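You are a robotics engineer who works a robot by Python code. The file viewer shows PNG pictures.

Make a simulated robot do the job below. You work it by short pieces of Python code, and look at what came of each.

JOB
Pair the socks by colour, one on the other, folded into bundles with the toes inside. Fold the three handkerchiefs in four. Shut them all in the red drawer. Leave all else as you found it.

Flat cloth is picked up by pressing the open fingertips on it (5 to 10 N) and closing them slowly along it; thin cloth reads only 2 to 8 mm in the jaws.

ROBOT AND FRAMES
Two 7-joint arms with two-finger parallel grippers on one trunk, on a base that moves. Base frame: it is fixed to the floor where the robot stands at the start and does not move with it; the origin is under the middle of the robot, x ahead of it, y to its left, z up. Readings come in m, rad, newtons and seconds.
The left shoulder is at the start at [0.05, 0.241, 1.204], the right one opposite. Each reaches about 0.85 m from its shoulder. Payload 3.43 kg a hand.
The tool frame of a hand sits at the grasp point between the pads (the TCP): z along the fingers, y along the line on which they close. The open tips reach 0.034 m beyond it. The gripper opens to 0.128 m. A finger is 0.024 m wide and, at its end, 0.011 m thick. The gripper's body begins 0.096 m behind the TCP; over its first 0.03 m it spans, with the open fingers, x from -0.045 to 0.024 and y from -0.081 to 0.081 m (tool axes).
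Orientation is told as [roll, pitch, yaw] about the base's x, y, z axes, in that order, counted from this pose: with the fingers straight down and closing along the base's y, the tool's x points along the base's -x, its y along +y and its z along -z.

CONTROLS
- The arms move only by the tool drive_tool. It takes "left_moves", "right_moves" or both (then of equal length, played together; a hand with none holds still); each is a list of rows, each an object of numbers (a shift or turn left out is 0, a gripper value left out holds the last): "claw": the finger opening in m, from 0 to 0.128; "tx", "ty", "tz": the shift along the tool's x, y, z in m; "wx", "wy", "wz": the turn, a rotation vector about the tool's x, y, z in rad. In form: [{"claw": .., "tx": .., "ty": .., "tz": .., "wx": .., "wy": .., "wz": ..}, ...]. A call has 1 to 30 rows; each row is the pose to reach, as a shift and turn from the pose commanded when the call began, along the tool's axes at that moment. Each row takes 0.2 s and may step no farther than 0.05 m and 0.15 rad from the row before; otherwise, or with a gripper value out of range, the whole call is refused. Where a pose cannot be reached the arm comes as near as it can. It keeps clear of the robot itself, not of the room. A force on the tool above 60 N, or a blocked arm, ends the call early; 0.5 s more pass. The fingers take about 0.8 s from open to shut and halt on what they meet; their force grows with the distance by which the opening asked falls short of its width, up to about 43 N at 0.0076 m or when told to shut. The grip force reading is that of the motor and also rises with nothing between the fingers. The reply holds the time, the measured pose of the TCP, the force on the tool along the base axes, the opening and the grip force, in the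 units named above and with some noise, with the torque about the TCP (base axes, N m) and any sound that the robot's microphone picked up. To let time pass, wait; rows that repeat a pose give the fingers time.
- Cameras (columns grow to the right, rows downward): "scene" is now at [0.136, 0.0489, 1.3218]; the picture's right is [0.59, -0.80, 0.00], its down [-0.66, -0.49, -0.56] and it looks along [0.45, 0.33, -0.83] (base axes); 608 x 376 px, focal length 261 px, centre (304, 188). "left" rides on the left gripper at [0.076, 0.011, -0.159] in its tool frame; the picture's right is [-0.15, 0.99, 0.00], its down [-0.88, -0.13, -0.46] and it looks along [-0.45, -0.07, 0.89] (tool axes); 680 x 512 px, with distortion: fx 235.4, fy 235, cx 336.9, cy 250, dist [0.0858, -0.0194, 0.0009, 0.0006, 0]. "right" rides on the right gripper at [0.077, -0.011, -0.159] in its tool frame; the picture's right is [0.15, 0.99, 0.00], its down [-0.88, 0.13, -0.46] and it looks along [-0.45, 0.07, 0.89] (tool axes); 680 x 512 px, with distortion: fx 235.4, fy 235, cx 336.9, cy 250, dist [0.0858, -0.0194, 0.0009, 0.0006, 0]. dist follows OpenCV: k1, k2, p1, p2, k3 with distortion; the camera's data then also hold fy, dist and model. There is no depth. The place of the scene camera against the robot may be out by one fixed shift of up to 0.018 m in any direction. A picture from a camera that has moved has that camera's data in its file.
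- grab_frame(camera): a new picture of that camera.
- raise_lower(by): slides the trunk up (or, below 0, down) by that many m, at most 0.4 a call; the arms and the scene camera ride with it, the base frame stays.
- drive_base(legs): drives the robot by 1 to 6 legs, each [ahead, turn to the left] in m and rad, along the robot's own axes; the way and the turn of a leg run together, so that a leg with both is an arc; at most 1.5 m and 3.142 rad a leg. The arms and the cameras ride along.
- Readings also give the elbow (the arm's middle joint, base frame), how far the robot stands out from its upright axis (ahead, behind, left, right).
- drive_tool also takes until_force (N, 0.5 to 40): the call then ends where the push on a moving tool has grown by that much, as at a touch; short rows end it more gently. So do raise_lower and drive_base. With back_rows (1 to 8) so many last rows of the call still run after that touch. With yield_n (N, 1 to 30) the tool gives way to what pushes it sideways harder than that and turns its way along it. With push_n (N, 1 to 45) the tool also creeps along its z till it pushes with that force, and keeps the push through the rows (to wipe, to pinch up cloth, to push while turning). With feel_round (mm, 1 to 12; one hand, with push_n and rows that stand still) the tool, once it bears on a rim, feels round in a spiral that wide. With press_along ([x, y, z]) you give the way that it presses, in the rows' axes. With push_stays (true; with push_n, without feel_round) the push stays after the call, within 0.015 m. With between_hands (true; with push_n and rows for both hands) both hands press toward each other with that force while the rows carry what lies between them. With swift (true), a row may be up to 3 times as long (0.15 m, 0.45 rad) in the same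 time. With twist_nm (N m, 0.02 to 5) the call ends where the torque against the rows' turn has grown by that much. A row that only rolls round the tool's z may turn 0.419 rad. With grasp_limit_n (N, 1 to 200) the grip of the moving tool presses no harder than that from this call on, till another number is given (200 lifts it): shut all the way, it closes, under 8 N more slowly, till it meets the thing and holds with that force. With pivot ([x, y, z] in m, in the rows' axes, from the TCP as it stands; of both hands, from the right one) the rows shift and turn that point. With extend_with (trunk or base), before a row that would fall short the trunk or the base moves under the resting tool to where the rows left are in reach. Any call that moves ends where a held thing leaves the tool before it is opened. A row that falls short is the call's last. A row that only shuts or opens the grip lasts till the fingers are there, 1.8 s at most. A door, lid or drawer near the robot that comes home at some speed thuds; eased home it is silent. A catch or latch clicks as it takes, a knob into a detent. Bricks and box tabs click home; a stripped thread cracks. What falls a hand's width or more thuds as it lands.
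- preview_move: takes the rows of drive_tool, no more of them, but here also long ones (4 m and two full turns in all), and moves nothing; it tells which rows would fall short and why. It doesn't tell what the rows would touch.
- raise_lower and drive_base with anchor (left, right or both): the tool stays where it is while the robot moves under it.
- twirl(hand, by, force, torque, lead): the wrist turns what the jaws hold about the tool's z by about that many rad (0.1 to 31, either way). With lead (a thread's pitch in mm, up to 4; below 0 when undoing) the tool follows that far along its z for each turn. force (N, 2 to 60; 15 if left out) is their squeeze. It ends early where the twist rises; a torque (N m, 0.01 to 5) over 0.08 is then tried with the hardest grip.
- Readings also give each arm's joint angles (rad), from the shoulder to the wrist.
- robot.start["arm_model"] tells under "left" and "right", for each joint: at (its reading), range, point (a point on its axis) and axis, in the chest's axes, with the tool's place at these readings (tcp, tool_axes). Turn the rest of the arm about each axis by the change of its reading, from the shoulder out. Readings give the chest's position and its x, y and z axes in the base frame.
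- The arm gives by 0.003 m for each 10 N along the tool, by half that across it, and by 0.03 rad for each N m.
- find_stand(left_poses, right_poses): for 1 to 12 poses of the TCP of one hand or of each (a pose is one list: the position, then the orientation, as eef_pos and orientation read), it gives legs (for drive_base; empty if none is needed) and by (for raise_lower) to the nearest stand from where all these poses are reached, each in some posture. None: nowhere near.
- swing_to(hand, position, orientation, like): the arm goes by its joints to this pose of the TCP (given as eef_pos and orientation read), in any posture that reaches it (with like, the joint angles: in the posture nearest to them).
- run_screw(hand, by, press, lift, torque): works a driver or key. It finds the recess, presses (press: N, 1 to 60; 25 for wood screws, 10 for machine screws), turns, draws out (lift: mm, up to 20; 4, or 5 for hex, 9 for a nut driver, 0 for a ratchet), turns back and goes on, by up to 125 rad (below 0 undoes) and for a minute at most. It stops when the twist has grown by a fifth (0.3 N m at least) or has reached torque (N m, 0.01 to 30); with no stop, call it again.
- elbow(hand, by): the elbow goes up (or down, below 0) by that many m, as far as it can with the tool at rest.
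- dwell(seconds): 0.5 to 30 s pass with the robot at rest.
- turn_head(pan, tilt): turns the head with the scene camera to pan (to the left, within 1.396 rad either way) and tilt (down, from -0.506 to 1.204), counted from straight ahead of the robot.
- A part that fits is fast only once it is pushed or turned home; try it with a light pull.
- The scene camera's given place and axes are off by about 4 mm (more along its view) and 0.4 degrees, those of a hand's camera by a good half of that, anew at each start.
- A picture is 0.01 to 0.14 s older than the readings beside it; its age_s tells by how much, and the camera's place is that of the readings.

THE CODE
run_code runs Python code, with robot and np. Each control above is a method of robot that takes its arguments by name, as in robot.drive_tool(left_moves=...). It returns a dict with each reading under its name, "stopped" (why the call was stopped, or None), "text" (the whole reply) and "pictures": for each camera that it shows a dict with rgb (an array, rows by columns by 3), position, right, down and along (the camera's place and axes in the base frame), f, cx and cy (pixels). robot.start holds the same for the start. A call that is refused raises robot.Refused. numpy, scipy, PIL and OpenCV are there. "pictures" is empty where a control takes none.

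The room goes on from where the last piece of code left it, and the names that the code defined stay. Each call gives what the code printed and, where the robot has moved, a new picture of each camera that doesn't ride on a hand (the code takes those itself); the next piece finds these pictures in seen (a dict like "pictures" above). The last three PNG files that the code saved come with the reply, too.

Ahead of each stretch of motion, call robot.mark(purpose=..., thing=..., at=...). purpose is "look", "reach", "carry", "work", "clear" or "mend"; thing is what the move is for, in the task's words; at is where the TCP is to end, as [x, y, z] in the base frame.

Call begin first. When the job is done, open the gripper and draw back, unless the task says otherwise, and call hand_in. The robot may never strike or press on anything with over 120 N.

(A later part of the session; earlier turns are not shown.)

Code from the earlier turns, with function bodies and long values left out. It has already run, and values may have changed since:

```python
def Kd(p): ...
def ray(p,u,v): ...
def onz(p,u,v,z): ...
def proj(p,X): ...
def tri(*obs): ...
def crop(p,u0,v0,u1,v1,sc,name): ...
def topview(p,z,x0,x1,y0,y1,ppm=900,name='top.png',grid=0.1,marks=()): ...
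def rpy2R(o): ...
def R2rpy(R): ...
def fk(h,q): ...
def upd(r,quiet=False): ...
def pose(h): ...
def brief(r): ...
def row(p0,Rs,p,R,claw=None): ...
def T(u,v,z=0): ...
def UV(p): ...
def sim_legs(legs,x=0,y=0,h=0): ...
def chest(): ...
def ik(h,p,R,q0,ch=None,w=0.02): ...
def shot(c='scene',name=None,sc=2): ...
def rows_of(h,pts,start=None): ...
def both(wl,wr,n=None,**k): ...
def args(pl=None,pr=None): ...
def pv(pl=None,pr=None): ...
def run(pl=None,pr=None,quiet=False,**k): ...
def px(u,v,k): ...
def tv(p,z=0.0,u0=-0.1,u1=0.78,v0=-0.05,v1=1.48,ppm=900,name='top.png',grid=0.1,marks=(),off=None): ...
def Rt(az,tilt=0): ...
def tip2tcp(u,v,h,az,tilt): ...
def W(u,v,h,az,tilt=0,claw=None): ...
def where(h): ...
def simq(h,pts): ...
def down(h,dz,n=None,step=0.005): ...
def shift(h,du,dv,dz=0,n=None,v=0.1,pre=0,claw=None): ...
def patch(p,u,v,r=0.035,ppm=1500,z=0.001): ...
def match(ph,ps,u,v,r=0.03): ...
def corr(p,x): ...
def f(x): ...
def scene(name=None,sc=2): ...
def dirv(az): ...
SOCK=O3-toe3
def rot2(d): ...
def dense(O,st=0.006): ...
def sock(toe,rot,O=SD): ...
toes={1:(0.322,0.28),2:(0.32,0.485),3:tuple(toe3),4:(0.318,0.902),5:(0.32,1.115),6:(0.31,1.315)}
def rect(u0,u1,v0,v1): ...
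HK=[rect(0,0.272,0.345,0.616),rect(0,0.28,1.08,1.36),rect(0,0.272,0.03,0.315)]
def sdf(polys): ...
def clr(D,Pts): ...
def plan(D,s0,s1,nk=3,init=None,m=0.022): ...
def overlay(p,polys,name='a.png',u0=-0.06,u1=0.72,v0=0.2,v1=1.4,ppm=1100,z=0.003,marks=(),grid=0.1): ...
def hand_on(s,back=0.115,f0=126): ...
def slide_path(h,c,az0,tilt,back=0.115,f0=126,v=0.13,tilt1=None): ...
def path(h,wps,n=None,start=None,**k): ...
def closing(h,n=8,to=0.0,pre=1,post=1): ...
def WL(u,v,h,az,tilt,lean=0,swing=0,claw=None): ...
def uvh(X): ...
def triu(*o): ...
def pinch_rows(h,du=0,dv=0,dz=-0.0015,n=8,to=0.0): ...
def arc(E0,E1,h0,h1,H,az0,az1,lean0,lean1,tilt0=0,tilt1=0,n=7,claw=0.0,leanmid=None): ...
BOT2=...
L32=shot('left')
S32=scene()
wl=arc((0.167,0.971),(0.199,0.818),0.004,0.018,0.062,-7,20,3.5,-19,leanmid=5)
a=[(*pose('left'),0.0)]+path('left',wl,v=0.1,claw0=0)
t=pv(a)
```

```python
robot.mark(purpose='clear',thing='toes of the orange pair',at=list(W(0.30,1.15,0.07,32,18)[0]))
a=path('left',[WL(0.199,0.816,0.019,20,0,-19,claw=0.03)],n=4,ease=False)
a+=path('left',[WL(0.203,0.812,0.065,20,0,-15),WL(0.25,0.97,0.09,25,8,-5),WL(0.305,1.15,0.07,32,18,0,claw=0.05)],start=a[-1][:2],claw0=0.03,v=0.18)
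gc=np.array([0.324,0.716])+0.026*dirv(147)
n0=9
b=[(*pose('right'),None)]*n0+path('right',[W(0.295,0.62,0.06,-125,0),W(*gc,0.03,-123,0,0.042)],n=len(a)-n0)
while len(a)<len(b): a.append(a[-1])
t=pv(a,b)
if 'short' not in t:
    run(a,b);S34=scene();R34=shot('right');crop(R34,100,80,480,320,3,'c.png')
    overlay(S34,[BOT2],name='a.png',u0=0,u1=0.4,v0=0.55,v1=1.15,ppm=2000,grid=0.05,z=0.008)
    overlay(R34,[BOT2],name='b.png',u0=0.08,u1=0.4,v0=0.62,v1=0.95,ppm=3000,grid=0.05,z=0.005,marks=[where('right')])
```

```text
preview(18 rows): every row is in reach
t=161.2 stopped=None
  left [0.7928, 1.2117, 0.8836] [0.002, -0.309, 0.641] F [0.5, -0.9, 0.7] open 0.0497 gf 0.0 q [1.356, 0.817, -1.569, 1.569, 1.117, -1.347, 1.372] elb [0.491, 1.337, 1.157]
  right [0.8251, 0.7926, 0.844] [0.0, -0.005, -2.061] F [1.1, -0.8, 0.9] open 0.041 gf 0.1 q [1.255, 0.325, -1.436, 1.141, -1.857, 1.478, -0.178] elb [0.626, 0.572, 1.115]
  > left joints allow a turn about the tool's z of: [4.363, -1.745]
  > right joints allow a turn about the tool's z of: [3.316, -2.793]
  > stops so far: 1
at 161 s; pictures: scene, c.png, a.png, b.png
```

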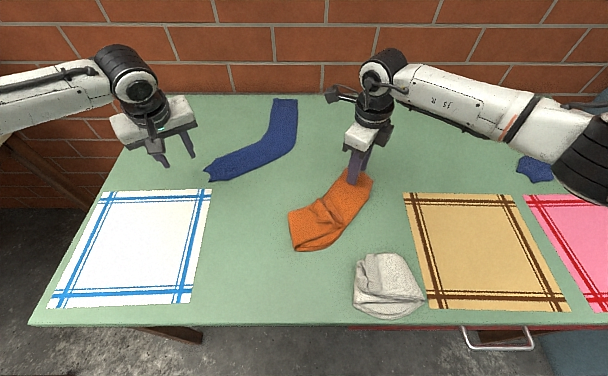

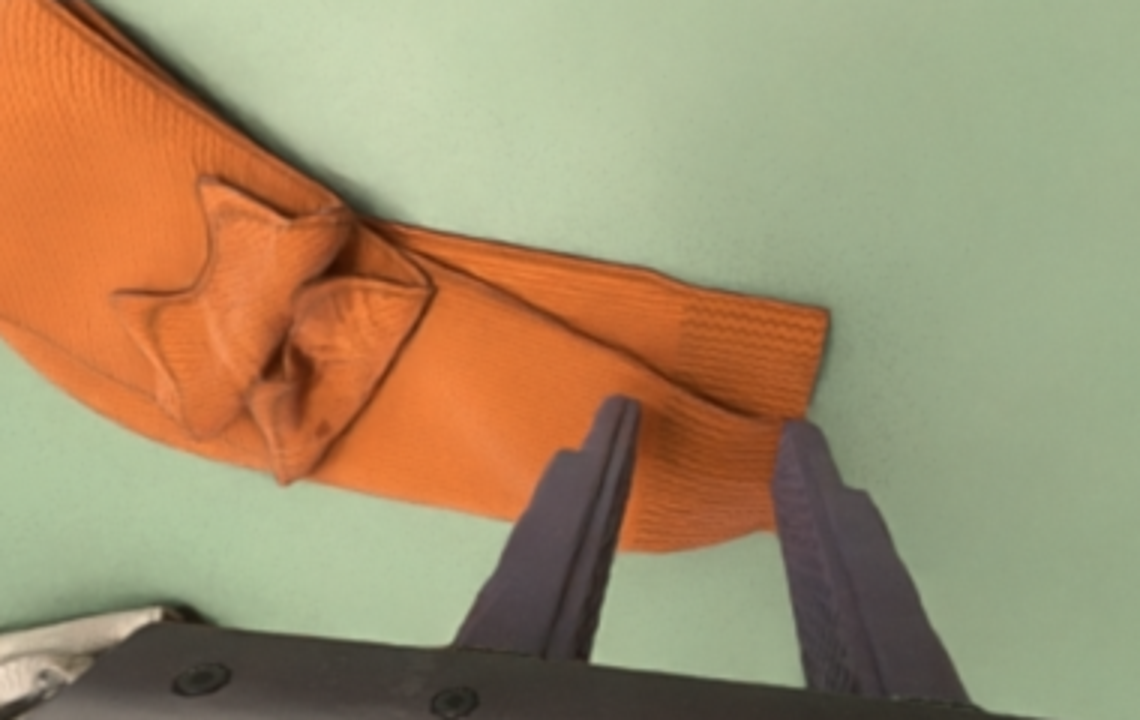

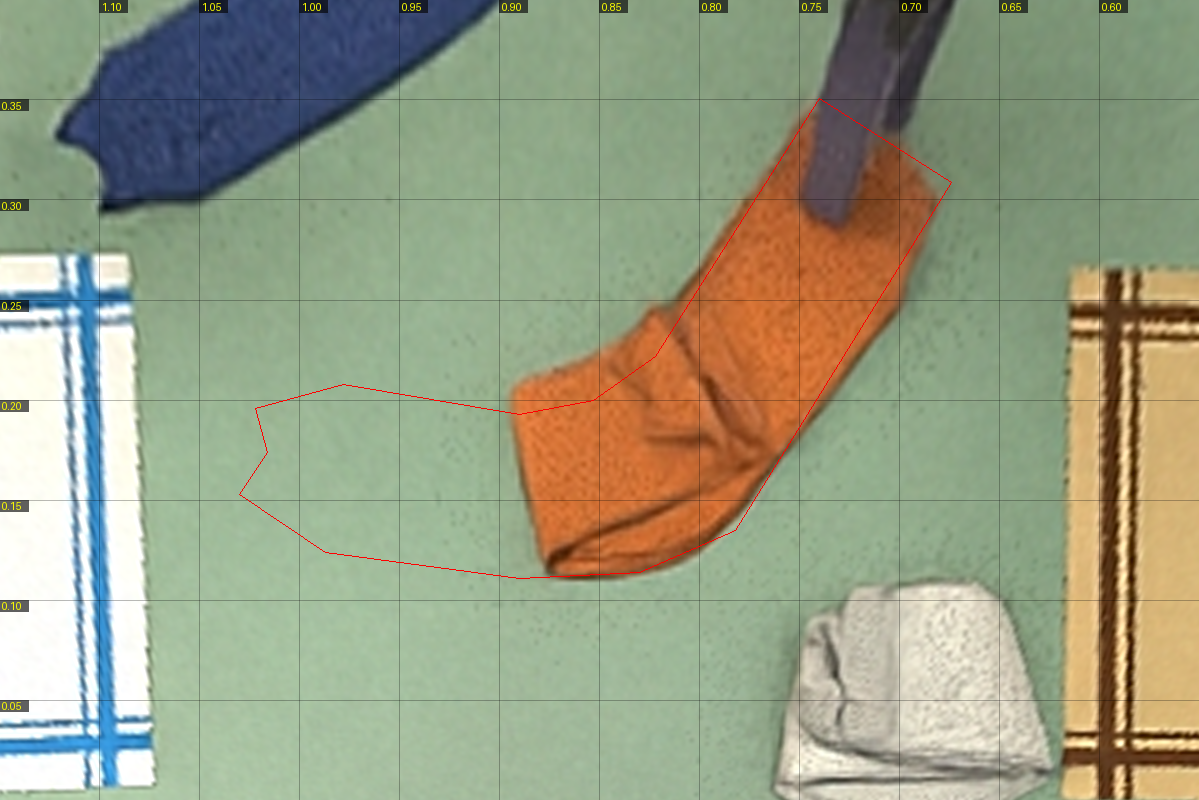

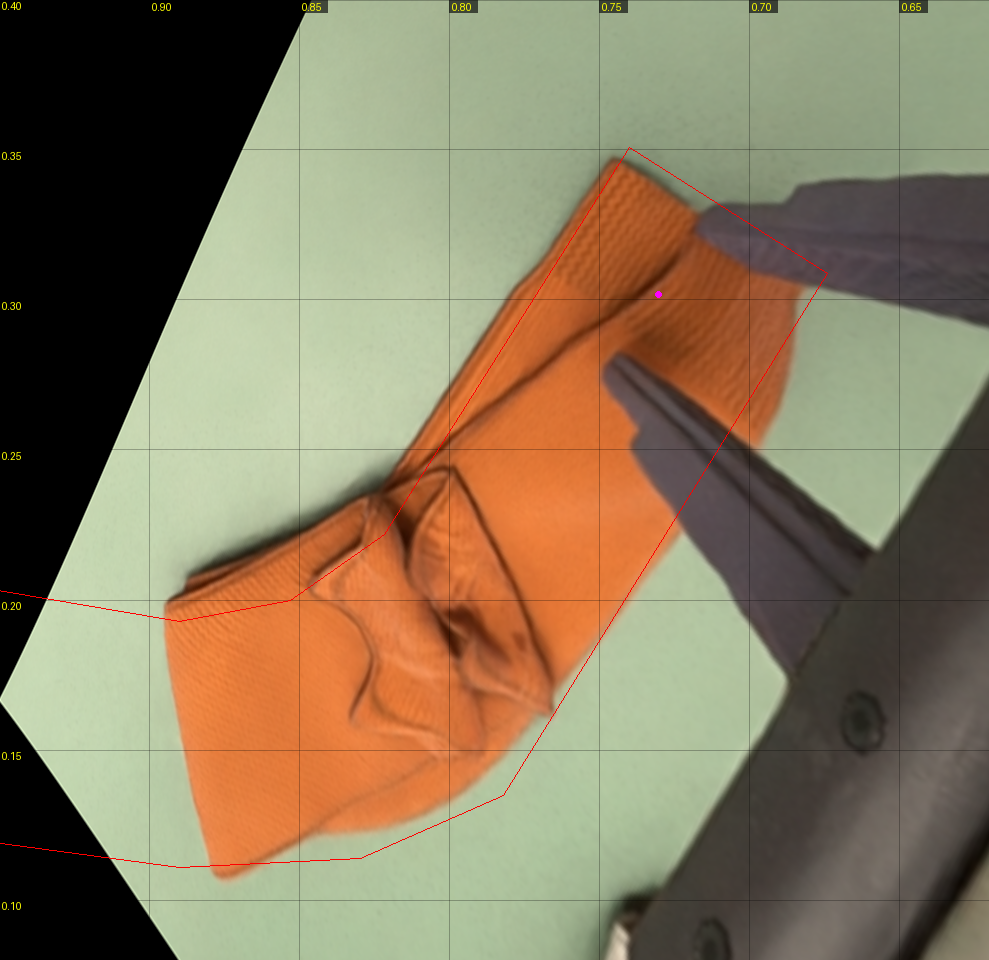

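```python
gc=np.array([0.323,0.714])+0.026*dirv(147)+0.006*dirv(-123)
robot.mark(purpose='reach',thing='both cuffs of the orange pair',at=list(WL(*gc,0.004,-123,0,3)[0]))
run(None,path('right',[WL(*gc,0.014,-123,0,3,claw=0.042)],n=4),quiet=True)
run(None,down('right',0.016,n=5),until_force=6,quiet=True);print(where('right'))
d=0.014*dirv(147)
run(None,pinch_rows('right',d[0],d[1],dz=-0.002,n=7));print(where('right'))
R35=shot('right');crop(R35,180,100,480,300,4,'b.png');S35=scene();crop(S35,240,130,430,290,5,'c.png')
```

```text
[0.2983 0.7232 0.0038]
t=166.4 stopped=None
  left [0.7928, 1.2116, 0.884] [0.002, -0.311, 0.64] F [0.6, -0.4, 0.9] open 0.0497 gf 0.0 q [1.358, 0.815, -1.569, 1.567, 1.117, -1.349, 1.372] elb [0.492, 1.337, 1.157]
  right [0.8123, 0.7915, 0.8173] [-0.049, 0.007, -2.065] F [3.2, -1.0, 6.1] open 0.0076 gf 9.4 q [1.203, 0.339, -1.436, 1.134, -1.84, 1.436, -0.197] elb [0.62, 0.567, 1.1]
  > right joints allow a turn about the tool's z of: [3.316, -2.793]
  > stops so far: 1
[0.2872 0.7306 0.0033]
at 166 s; pictures: scene, b.png, c.png
```

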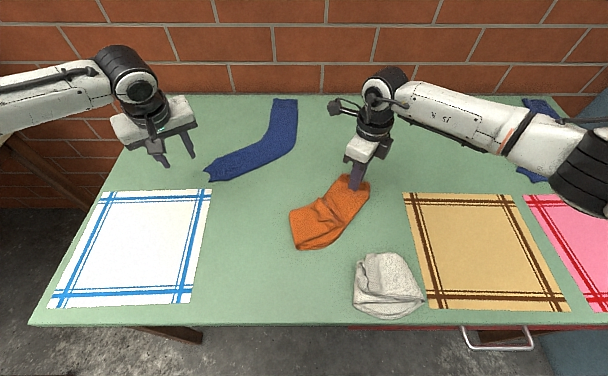

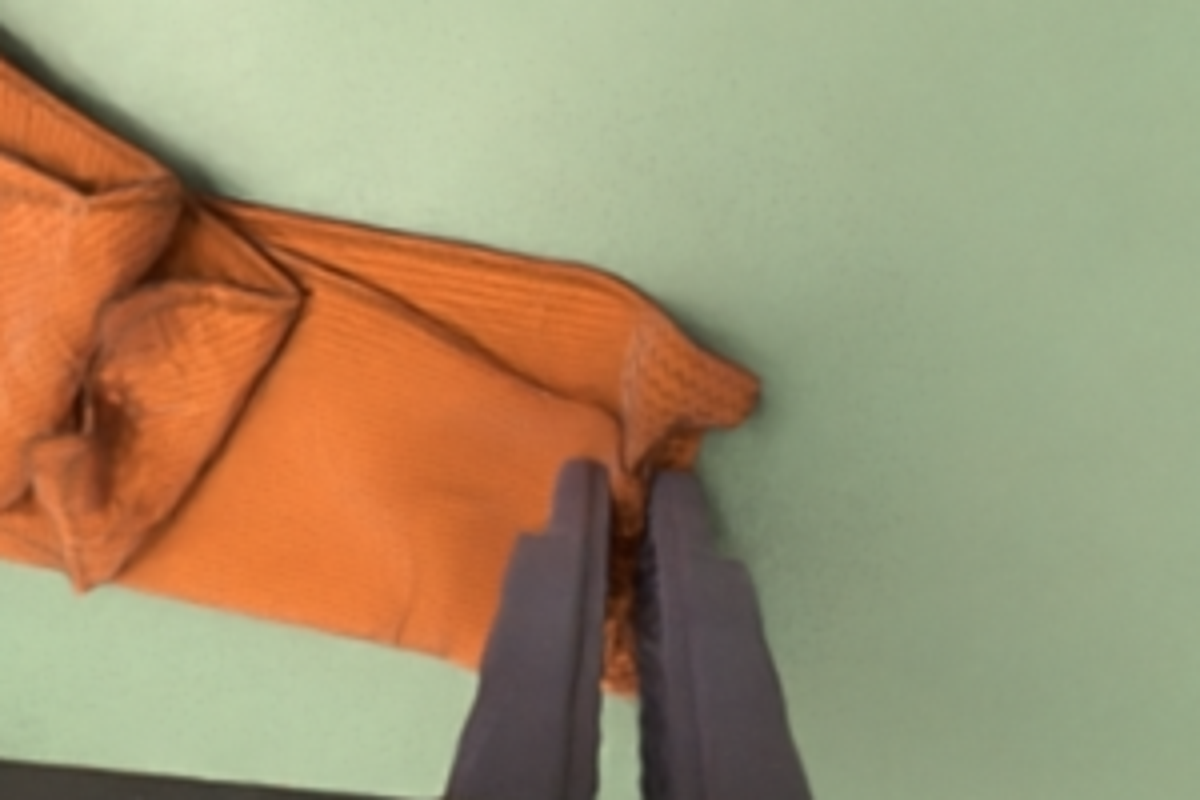

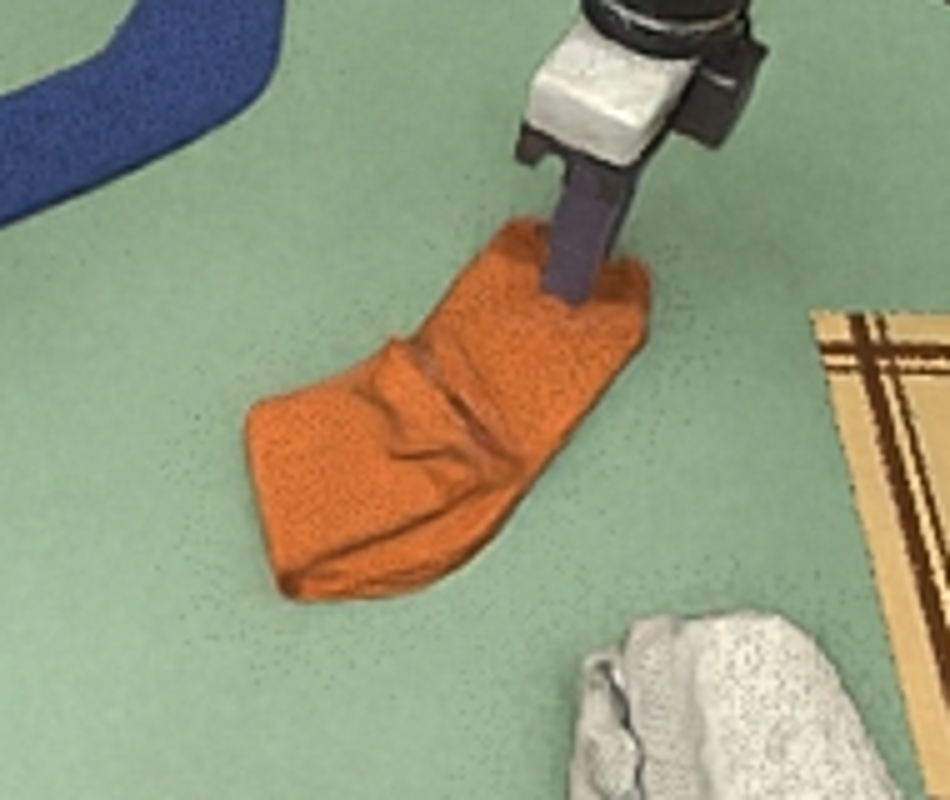

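```python
wr=arc((0.2872,0.7306),(0.166,0.866),0.004,0.022,0.076,-123,-153,3,-22,leanmid=5)
b=[(*pose('right'),0.0)]+path('right',wr,v=0.1,claw0=0)
t=pv(None,b)
if 'short' not in t:
    robot.mark(purpose='work',thing='fold the cuffs of the orange pair over the toes',at=list(wr[-1][0]))
    run(None,b);R36=shot('right');crop(R36,150,50,530,320,3,'b.png');S36=scene();crop(S36,240,130,430,290,5,'c.png')
    overlay(R36,[BOT2],name='a.png',u0=0.05,u1=0.3,v0=0.68,v1=1.0,ppm=3000,grid=0.05,z=0.015,marks=[where('right')])
```

```text
preview(17 rows): every row is in reach
t=170.2 stopped=None
  left [0.793, 1.2115, 0.884] [0.002, -0.311, 0.64] F [0.6, -0.4, 0.8] open 0.0497 gf 0.2 q [1.358, 0.815, -1.569, 1.567, 1.115, -1.349, 1.372] elb [0.492, 1.337, 1.158]
  right [0.6711, 0.9279, 0.8322] [0.38, -0.007, -2.588] F [2.8, 0.3, 2.9] open 0.0072 gf 7.6 q [1.211, -0.113, -1.669, 1.346, -2.098, 1.773, 1.026] elb [0.613, 0.706, 1.096]
  > right joints allow a turn about the tool's z of: [2.094, -4.014]
  > stops so far: 1
at 170 s; pictures: scene, b.png, c.png, a.png
```

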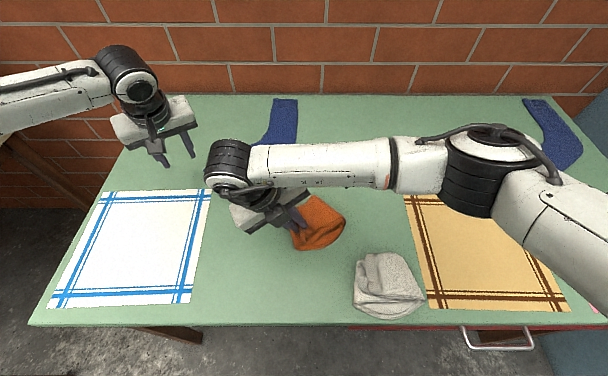

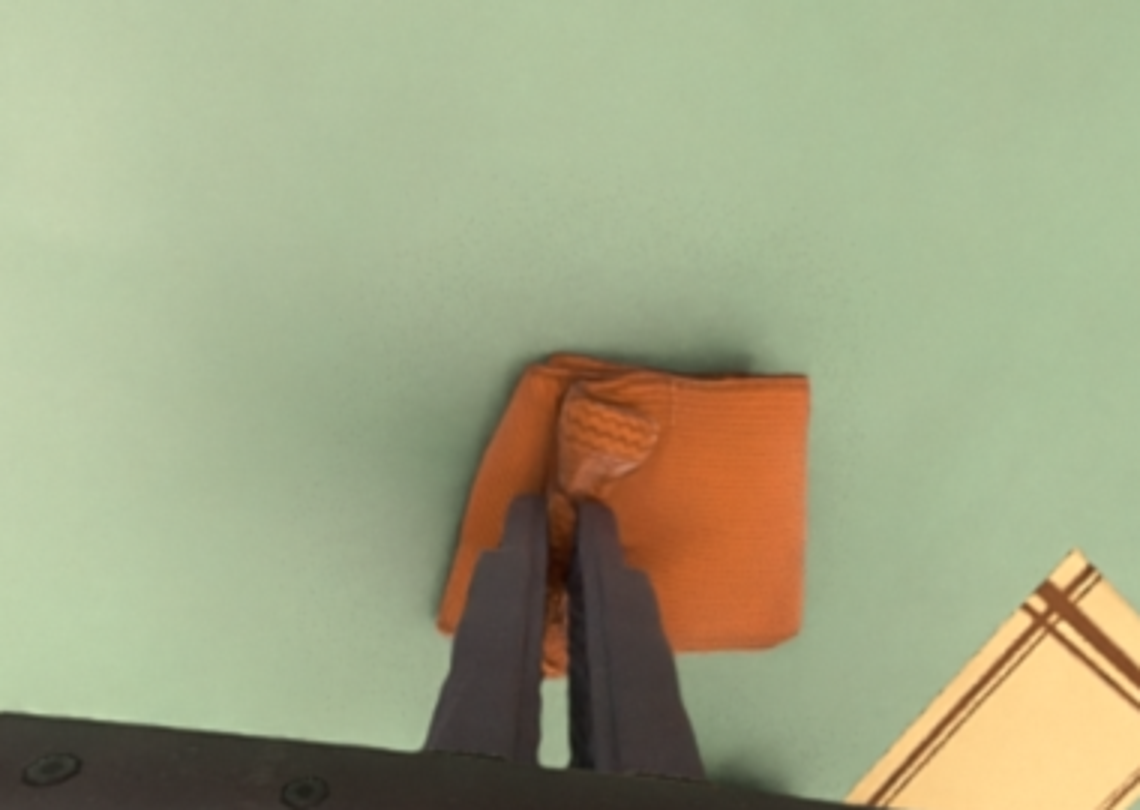

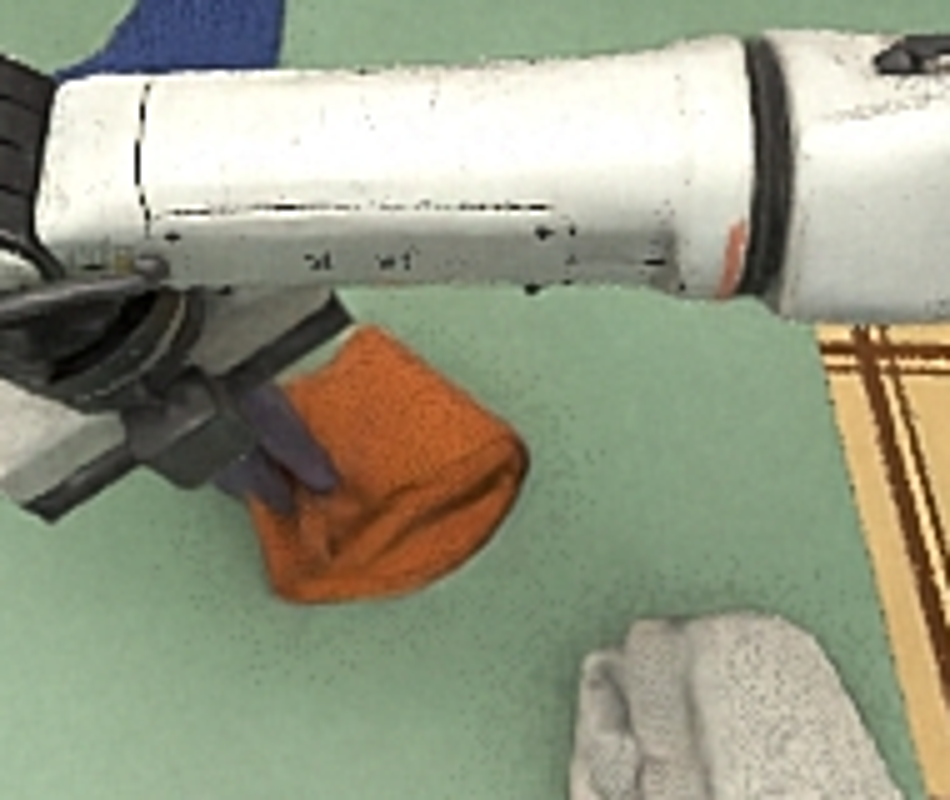

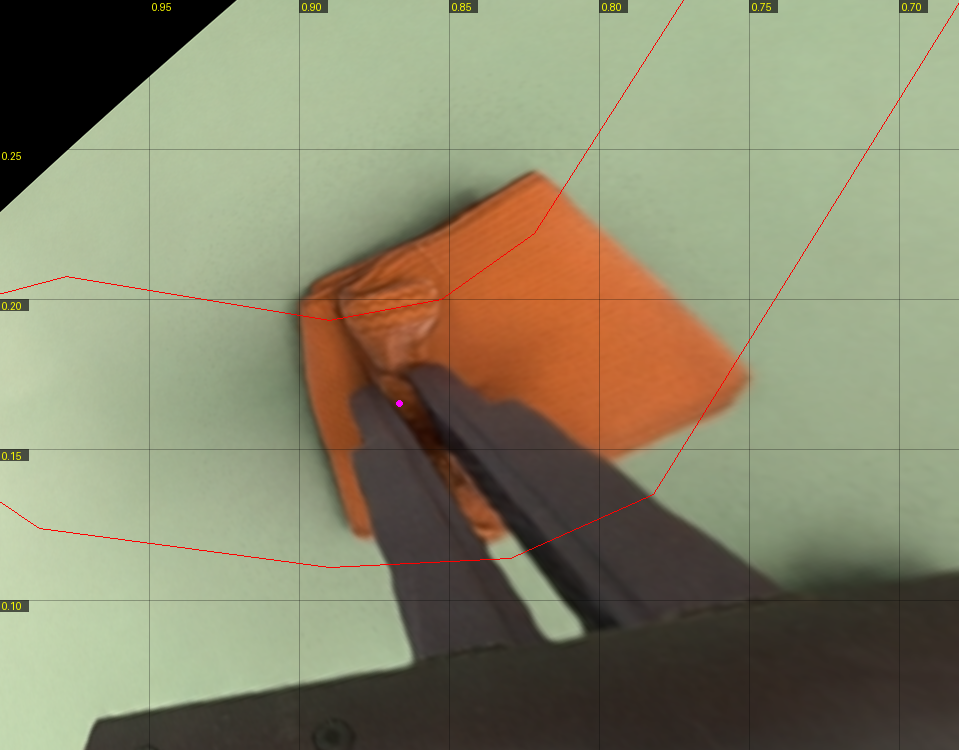

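```python
b=path('right',[WL(0.165,0.870,0.016,-153,0,-22)],n=3)
b+=path('right',[WL(0.164,0.872,0.018,-153,0,-22,claw=0.028)],n=4,ease=False,start=b[-1][:2])
b+=path('right',[WL(0.162,0.876,0.043,-153,0,-14),WL(0.178,0.832,0.045,-153,0,0,claw=0.05),WL(0.178,0.832,0.03,-153,0,0,claw=0.05)],start=b[-1][:2],claw0=0.028,v=0.12)
run(None,b,quiet=True);R37=shot('right');crop(R37,150,50,530,320,3,'c.png')
robot.mark(purpose='carry',thing='orange sock bundle, aside at the front edge',at=list(W(0.045,0.86,0.016,-178)[0]))
run(None,down('right',0.024,n=6),until_force=6,quiet=True);hh=where('right')[2];print(where('right'))
b=path('right',[W(0.046,0.865,hh-0.0005,-178)],v=0.11)
t=pv(None,b)
if 'short' not in t:
    run(None,b);R38=shot('right');crop(R38,150,50,530,320,3,'b.png');S38=scene();tv(S38,name='a.png')
```

```text
[0.1776 0.8319 0.0166]
preview(9 rows): every row is in reach
t=177.8 stopped=None
  left [0.7929, 1.2116, 0.884] [0.002, -0.309, 0.641] F [0.2, -0.4, 0.8] open 0.0497 gf 0.0 q [1.358, 0.815, -1.569, 1.567, 1.117, -1.349, 1.372] elb [0.492, 1.337, 1.157]
  right [0.56, 0.9059, 0.8306] [0.005, -0.003, -3.023] F [4.8, -0.7, 5.6] open 0.0511 gf 0.0 q [1.009, 0.194, -1.518, 1.901, -2.11, 1.689, 1.632] elb [0.597, 0.61, 1.042]
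  > right joints allow a turn about the tool's z of: [1.571, -4.712]
  > stops so far: 1
at 178 s; pictures: scene, c.png, b.png, a.png
```

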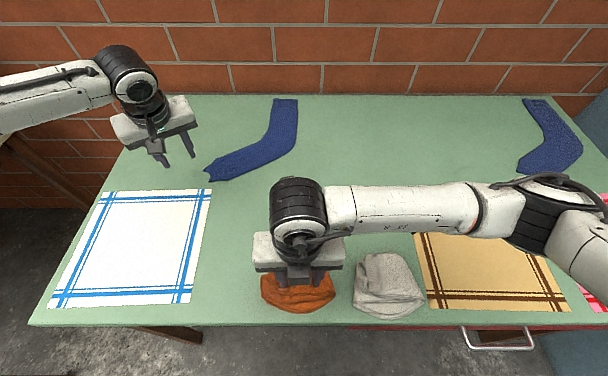

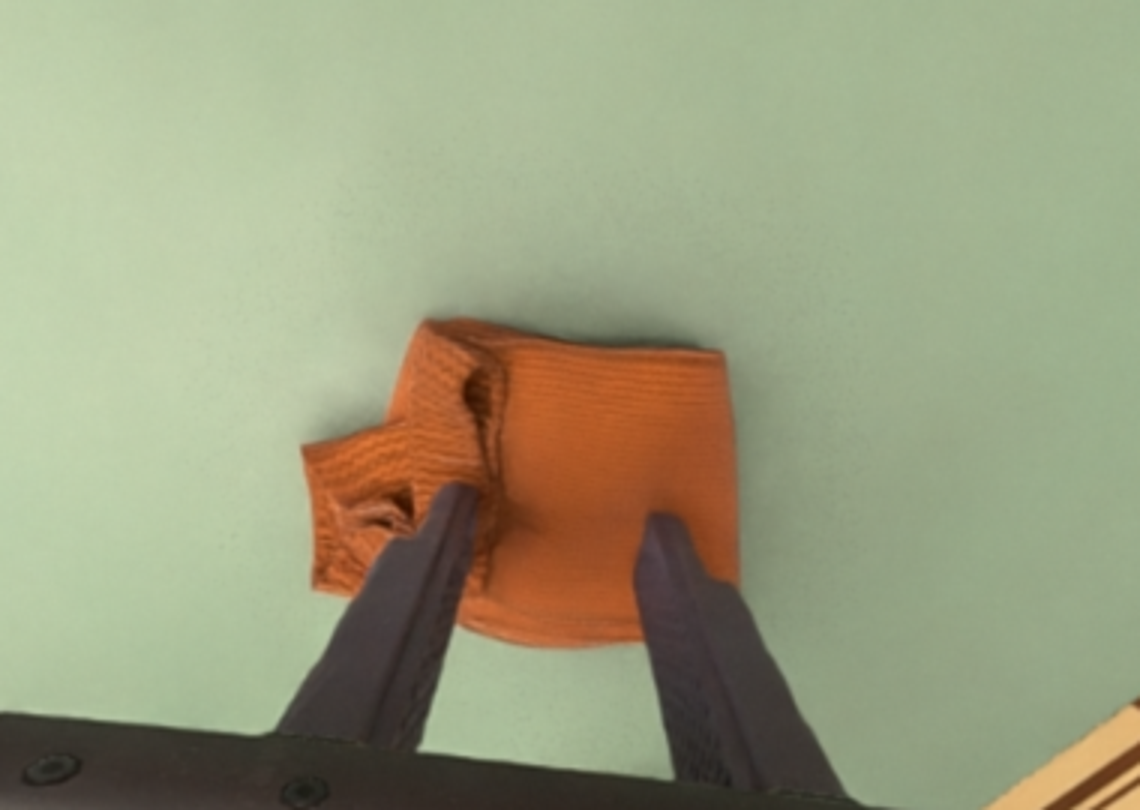

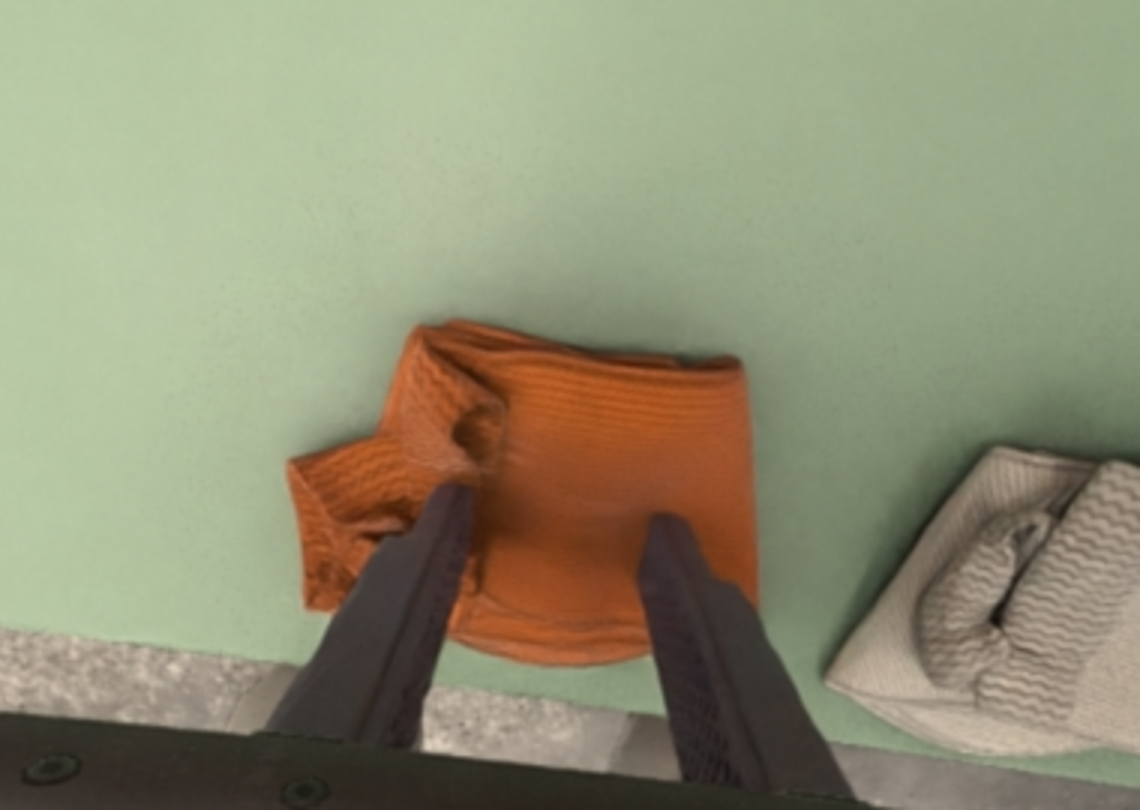

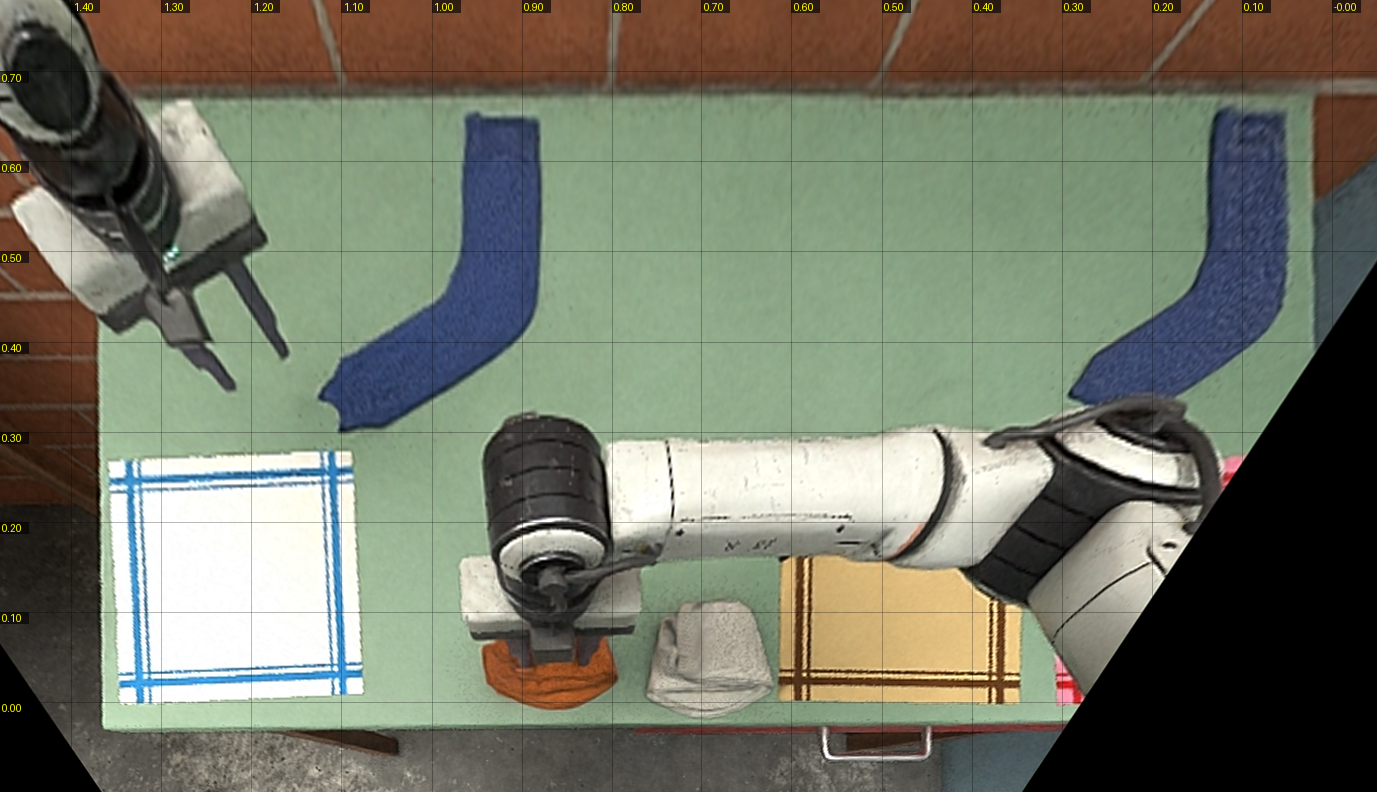

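```python
BUN=[rect(-0.015,0.112,0.625,0.765),rect(-0.01,0.105,0.79,0.945)]
toes[1]=(0.322,0.28);toes[5]=(0.319,1.114)
D=sdf([sock(toes[5],0,SOCK)]+HK+BUN)
c1=plan(D,[*toes[1],0],[0.195,1.03,-40],nk=4,init=[[0.33,0.45,0],[0.335,0.62,-5],[0.30,0.79,-15],[0.24,0.93,-30]],m=0.028)
print(c1[::4].round(3))
g=hand_on(c1[0],0.068);print(g)
wr=[W(0.048,0.863,0.05,-178),W(0.2,0.55,0.08,-183,-14,0.055),W(0.345,0.25,0.05,-189,-32),W(*g,0.012,-189,-33)]
b=path('right',wr,v=0.2)
test=b[::2]+[W(*hand_on(s,0.068),0.002,-189+s[2],-33+min(i*8,25)) for i,s in enumerate(c1[::4])]
t=pv(None,test)
if 'short' not in t:
    robot.mark(purpose='reach',thing='right blue sock',at=list(W(*g,0.002,-189,-33)[0]))
    run(None,b,quiet=True)
    run(None,down('right',0.016,n=5),until_force=6);print(where('right'))
    R39=shot('right','c.png',1.2)
```

```text
clear [0.025, 0.028, 0.03, 0.03, 0.03, 0.031, 0.03, 0.027, 0.039, 0.044, 0.036, 0.027, 0.04, 0.05, 0.042]
[[  0.322   0.28    0.   ]
 [  0.322   0.398  -2.104]
 [  0.322   0.513  -4.001]
 [  0.323   0.626  -6.078]
 [  0.311   0.732  -9.921]
 [  0.288   0.832 -16.038]
 [  0.253   0.924 -24.981]
 [  0.208   1.01  -36.659]]
[0.3619694  0.22498684]
preview(20 rows): every row is in reach
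t=184.1 stopped=stopped in row 5 (right hand): the force on the tool changed by as much as was asked; the commanded pose now lies on the row's line, as far along as the tool got
  left [0.7927, 1.2118, 0.8838] [0.002, -0.309, 0.641] F [-0.2, -0.3, 0.9] open 0.0497 gf 0.1 q [1.358, 0.815, -1.569, 1.569, 1.117, -1.349, 1.372] elb [0.492, 1.337, 1.157]
  right [0.9148, 0.2931, 0.816] [0.0, 0.574, 3.065] F [3.0, 0.8, 5.9] open 0.0544 gf 0.0 q [0.997, 0.981, -1.203, 0.675, -1.518, 0.695, -0.271] elb [0.517, 0.394, 1.109]
  > right joints allow a turn about the tool's z of: [3.142, -2.618]
  > stops so far: 1
  > stopped in row 5 (right hand): the force on the tool changed by as much as was asked; the commanded pose now lies on the row's line, as far along as the tool got
[0.3596 0.2233 0.002 ]
at 184 s; pictures: scene, c.png
```

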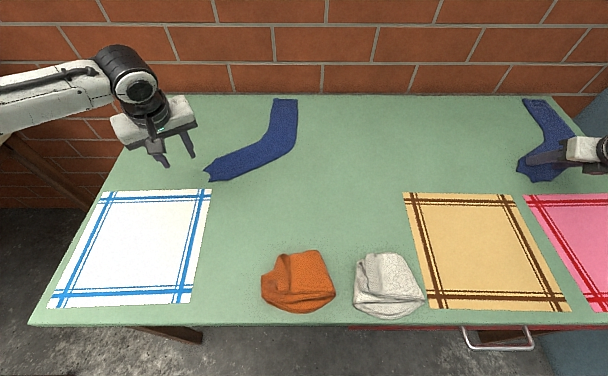

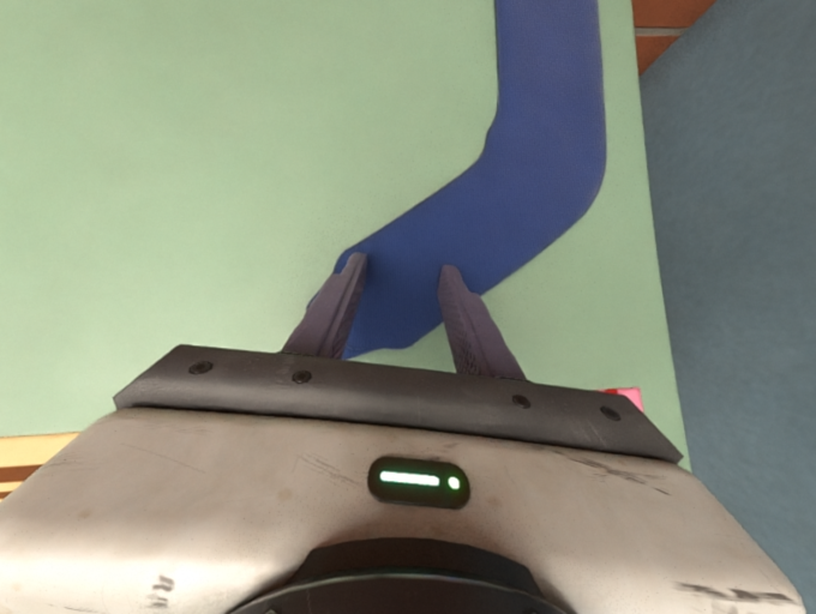

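```python
b=slide_path('right',c1[:13],-189,-33,back=0.068,v=0.11)
b=[(p-np.array([0,0,0.0005]),R,c) for p,R,c in b]
t=pv(None,b)
if 'short' not in t:
    robot.mark(purpose='carry',thing='right blue sock, to the front of the table',at=list(W(0.19,0.93,0.002,-190,-10)[0]))
    run(None,b);print(where('right'))
    S40=scene();R40=shot('right','c.png',1.2)
    overlay(S40,[sock(c1[12][:2],c1[12][2],SOCK)])
```

```text
preview(18 rows): every row is in reach
t=188.2 stopped=None
  left [0.7928, 1.2115, 0.8841] [0.002, -0.311, 0.641] F [-0.2, -0.3, 1.0] open 0.0497 gf 0.1 q [1.358, 0.817, -1.569, 1.569, 1.117, -1.349, 1.372] elb [0.492, 1.337, 1.157]
  right [0.8829, 0.6363, 0.8163] [0.003, 0.574, 2.967] F [2.3, 0.5, 5.8] open 0.0544 gf 0.0 q [1.009, 0.756, -1.365, 1.541, -2.522, 1.131, 1.229] elb [0.555, 0.447, 1.081]
  > right joints allow a turn about the tool's z of: [2.094, -4.887]
  > stops so far: 1
[0.356  0.5669 0.0023]
at 188 s; pictures: scene, c.png, a.png
```

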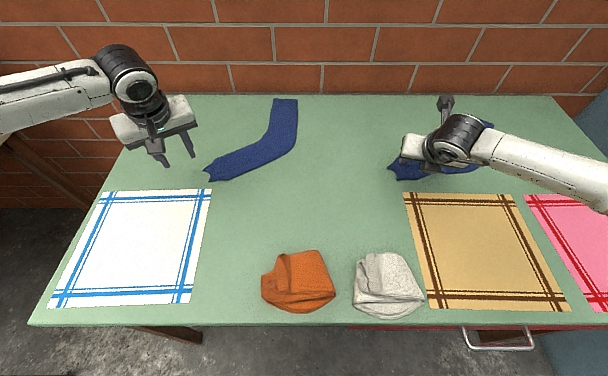

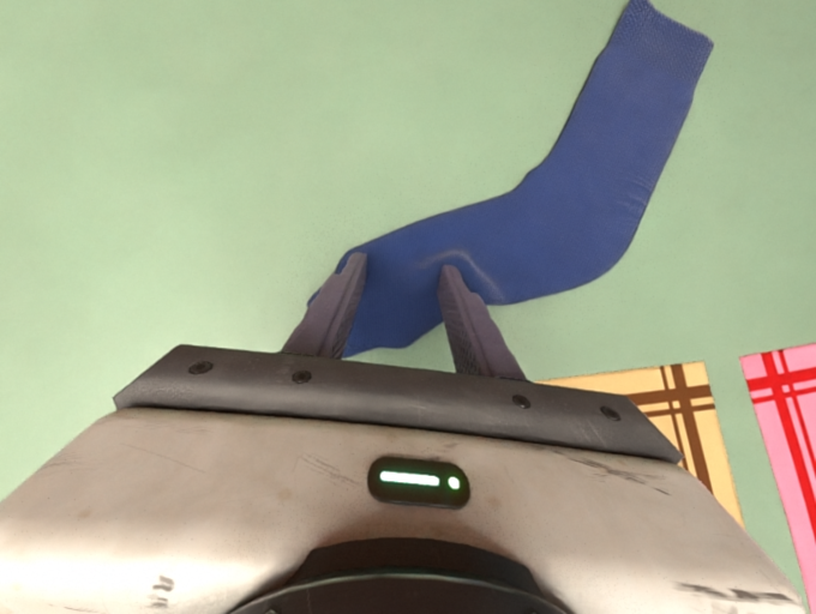

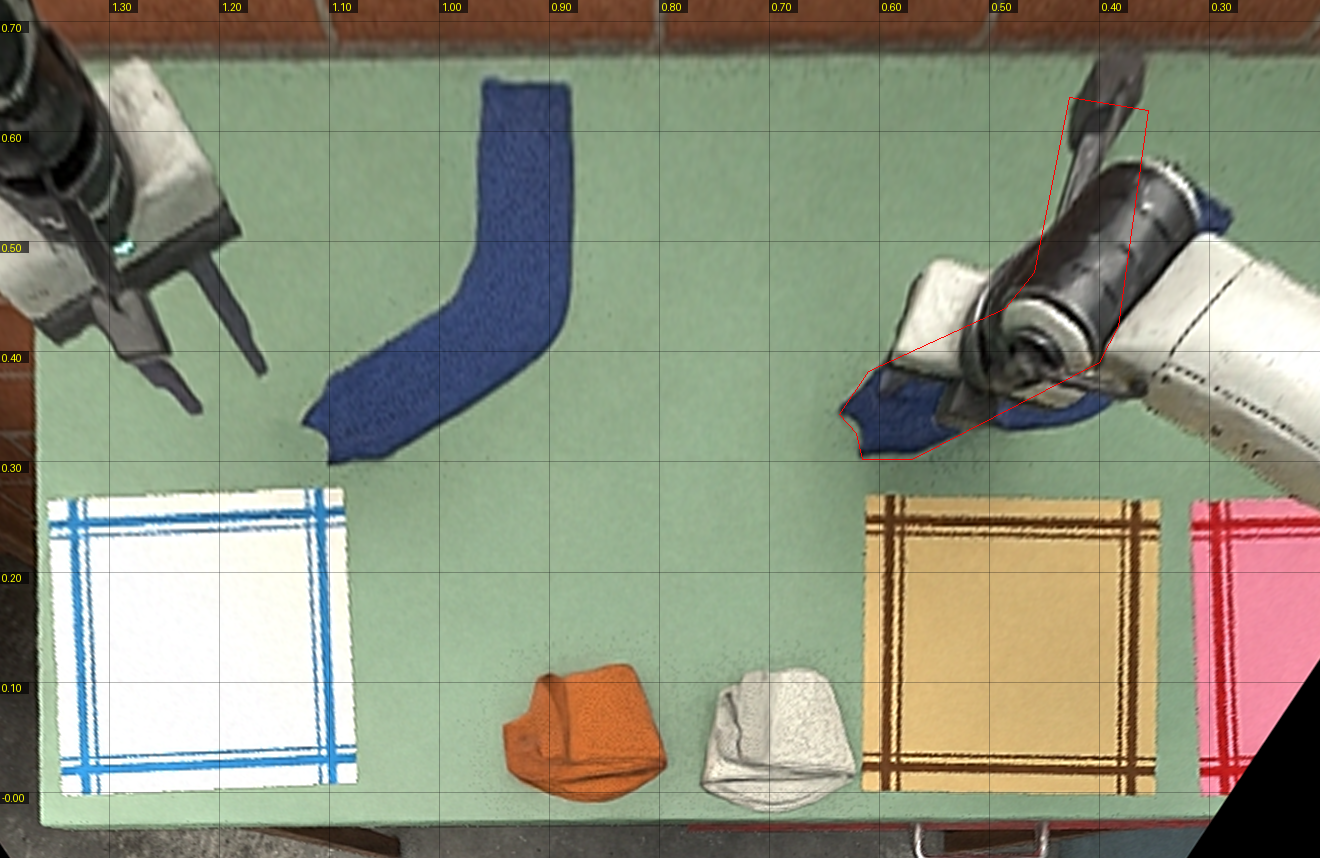

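```python
hh=0.0018
b=path('right',[W(0.356,0.60,hh,-212,-28),W(0.354,0.70,hh,-224,-20),W(0.345,0.80,hh,-229,-12)],v=0.11,w=0.45)
t=pv(None,b+[W(0.29,0.88,hh,-229,-10),W(0.19,0.965,hh,-227,-10)])
if 'short' not in t:
    run(None,b);print(where('right'))
    S41=scene();R41=shot('right','c.png',1.2)
    overlay(S41,[sock(np.array([0.345,0.80])+0.068*dirv(86),-40,SOCK)])
```

```text
preview(17 rows): every row is in reach
t=191.7 stopped=None
  left [0.7929, 1.2116, 0.884] [0.002, -0.311, 0.641] F [-0.2, -0.4, 0.3] open 0.0497 gf 0.0 q [1.358, 0.815, -1.569, 1.567, 1.115, -1.349, 1.372] elb [0.492, 1.337, 1.158]
  right [0.8648, 0.865, 0.8174] [0.0, 0.206, 2.367] F [3.5, -0.5, 2.8] open 0.0544 gf 0.0 q [1.159, -0.082, -1.234, 0.679, -2.316, 1.475, 1.604] elb [0.613, 0.695, 1.089]
  > right joints allow a turn about the tool's z of: [1.571, -4.712]
  > stops so far: 1
[0.3454 0.8011 0.0021]
at 192 s; pictures: scene, c.png, a.png
```

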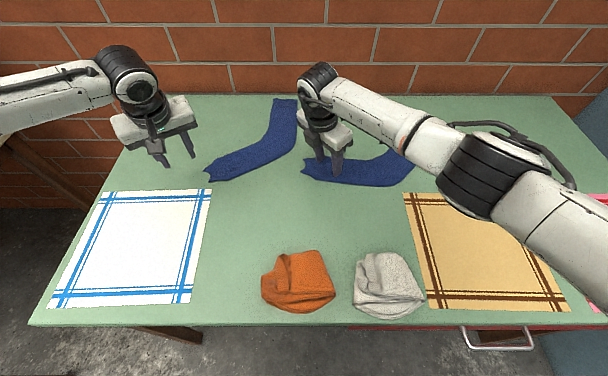

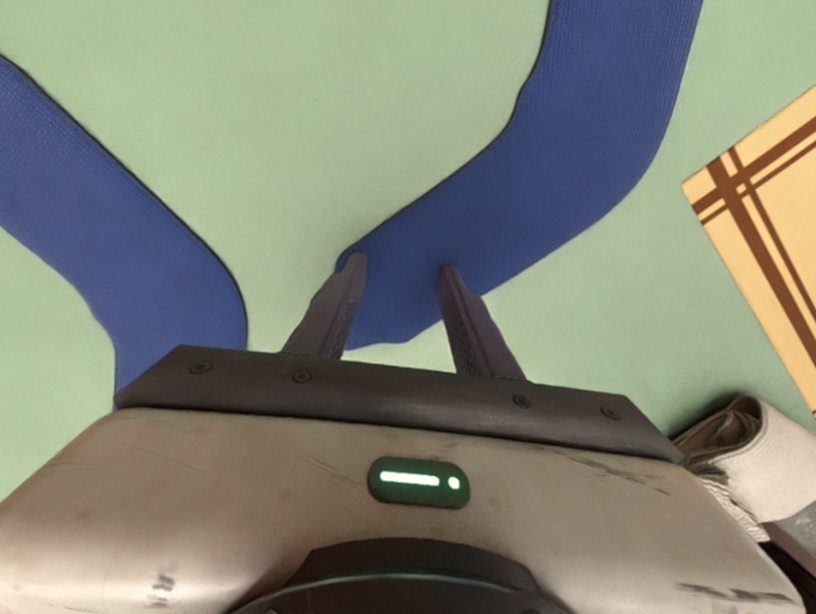

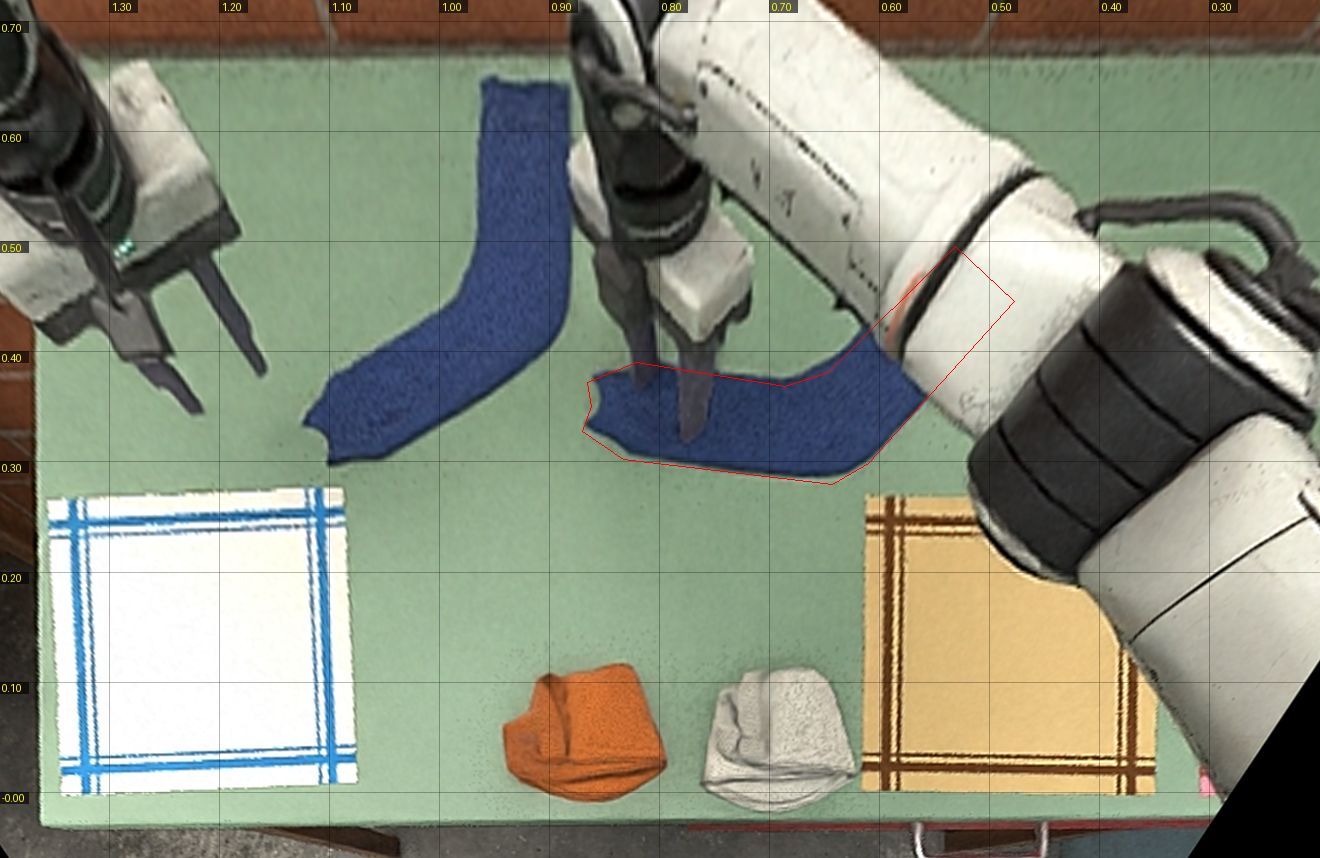

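```python
b=path('right',[W(0.29,0.872,hh,-228,-10),W(0.235,0.922,hh,-225,-10),W(0.182,0.965,hh,-222,-10)],v=0.11)
run(None,b,quiet=True);R42=shot('right','a.png',1.2)
toe5=np.array([0.318,1.113]);g5=toe5-0.040*dirv(126);print(g5)
wr=[W(0.184,0.958,0.035,-220,-9),W(0.23,0.70,0.08,-170,-5),W(0.29,0.48,0.07,-128,0,0.042)]
b=path('right',wr,v=0.2)
n0=6
a=[(*pose('left'),None)]*n0+path('left',[W(0.335,1.09,0.04,33,22),W(*g5,0.012,33,22,0.05)],n=len(b)-n0)
t=pv(a,b)
if 'short' not in t:
    robot.mark(purpose='reach',thing='toe of the left blue sock',at=list(W(*g5,0.002,33,22)[0]))
    run(a,b);S43=scene();L43=shot('left','b.png',1.2)
    overlay(S43,[],name='c.png',u0=0,u1=0.45,v0=0.55,v1=1.15,ppm=2000,grid=0.05)
```

```text
[0.34151141 1.08063932]
preview(18 rows): every row is in reach
t=198.7 stopped=None
  left [0.833, 1.143, 0.8273] [0.0, -0.384, 0.658] F [2.8, 0.3, 0.1] open 0.0497 gf 0.1 q [1.279, 0.548, -1.625, 1.361, 0.967, -1.279, 1.522] elb [0.539, 1.274, 1.124]
  right [0.834, 0.5424, 0.8827] [0.002, 0.003, -2.149] F [3.9, -1.4, 1.8] open 0.0432 gf 0.1 q [1.232, 0.864, -1.297, 1.276, -1.782, 1.517, -0.515] elb [0.558, 0.422, 1.138]
  > left joints allow a turn about the tool's z of: [4.712, -2.443]
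  > right joints allow a turn about the tool's z of: [3.491, -2.443]
  > stops so far: 1
at 199 s; pictures: scene, a.png, b.png, c.png
```

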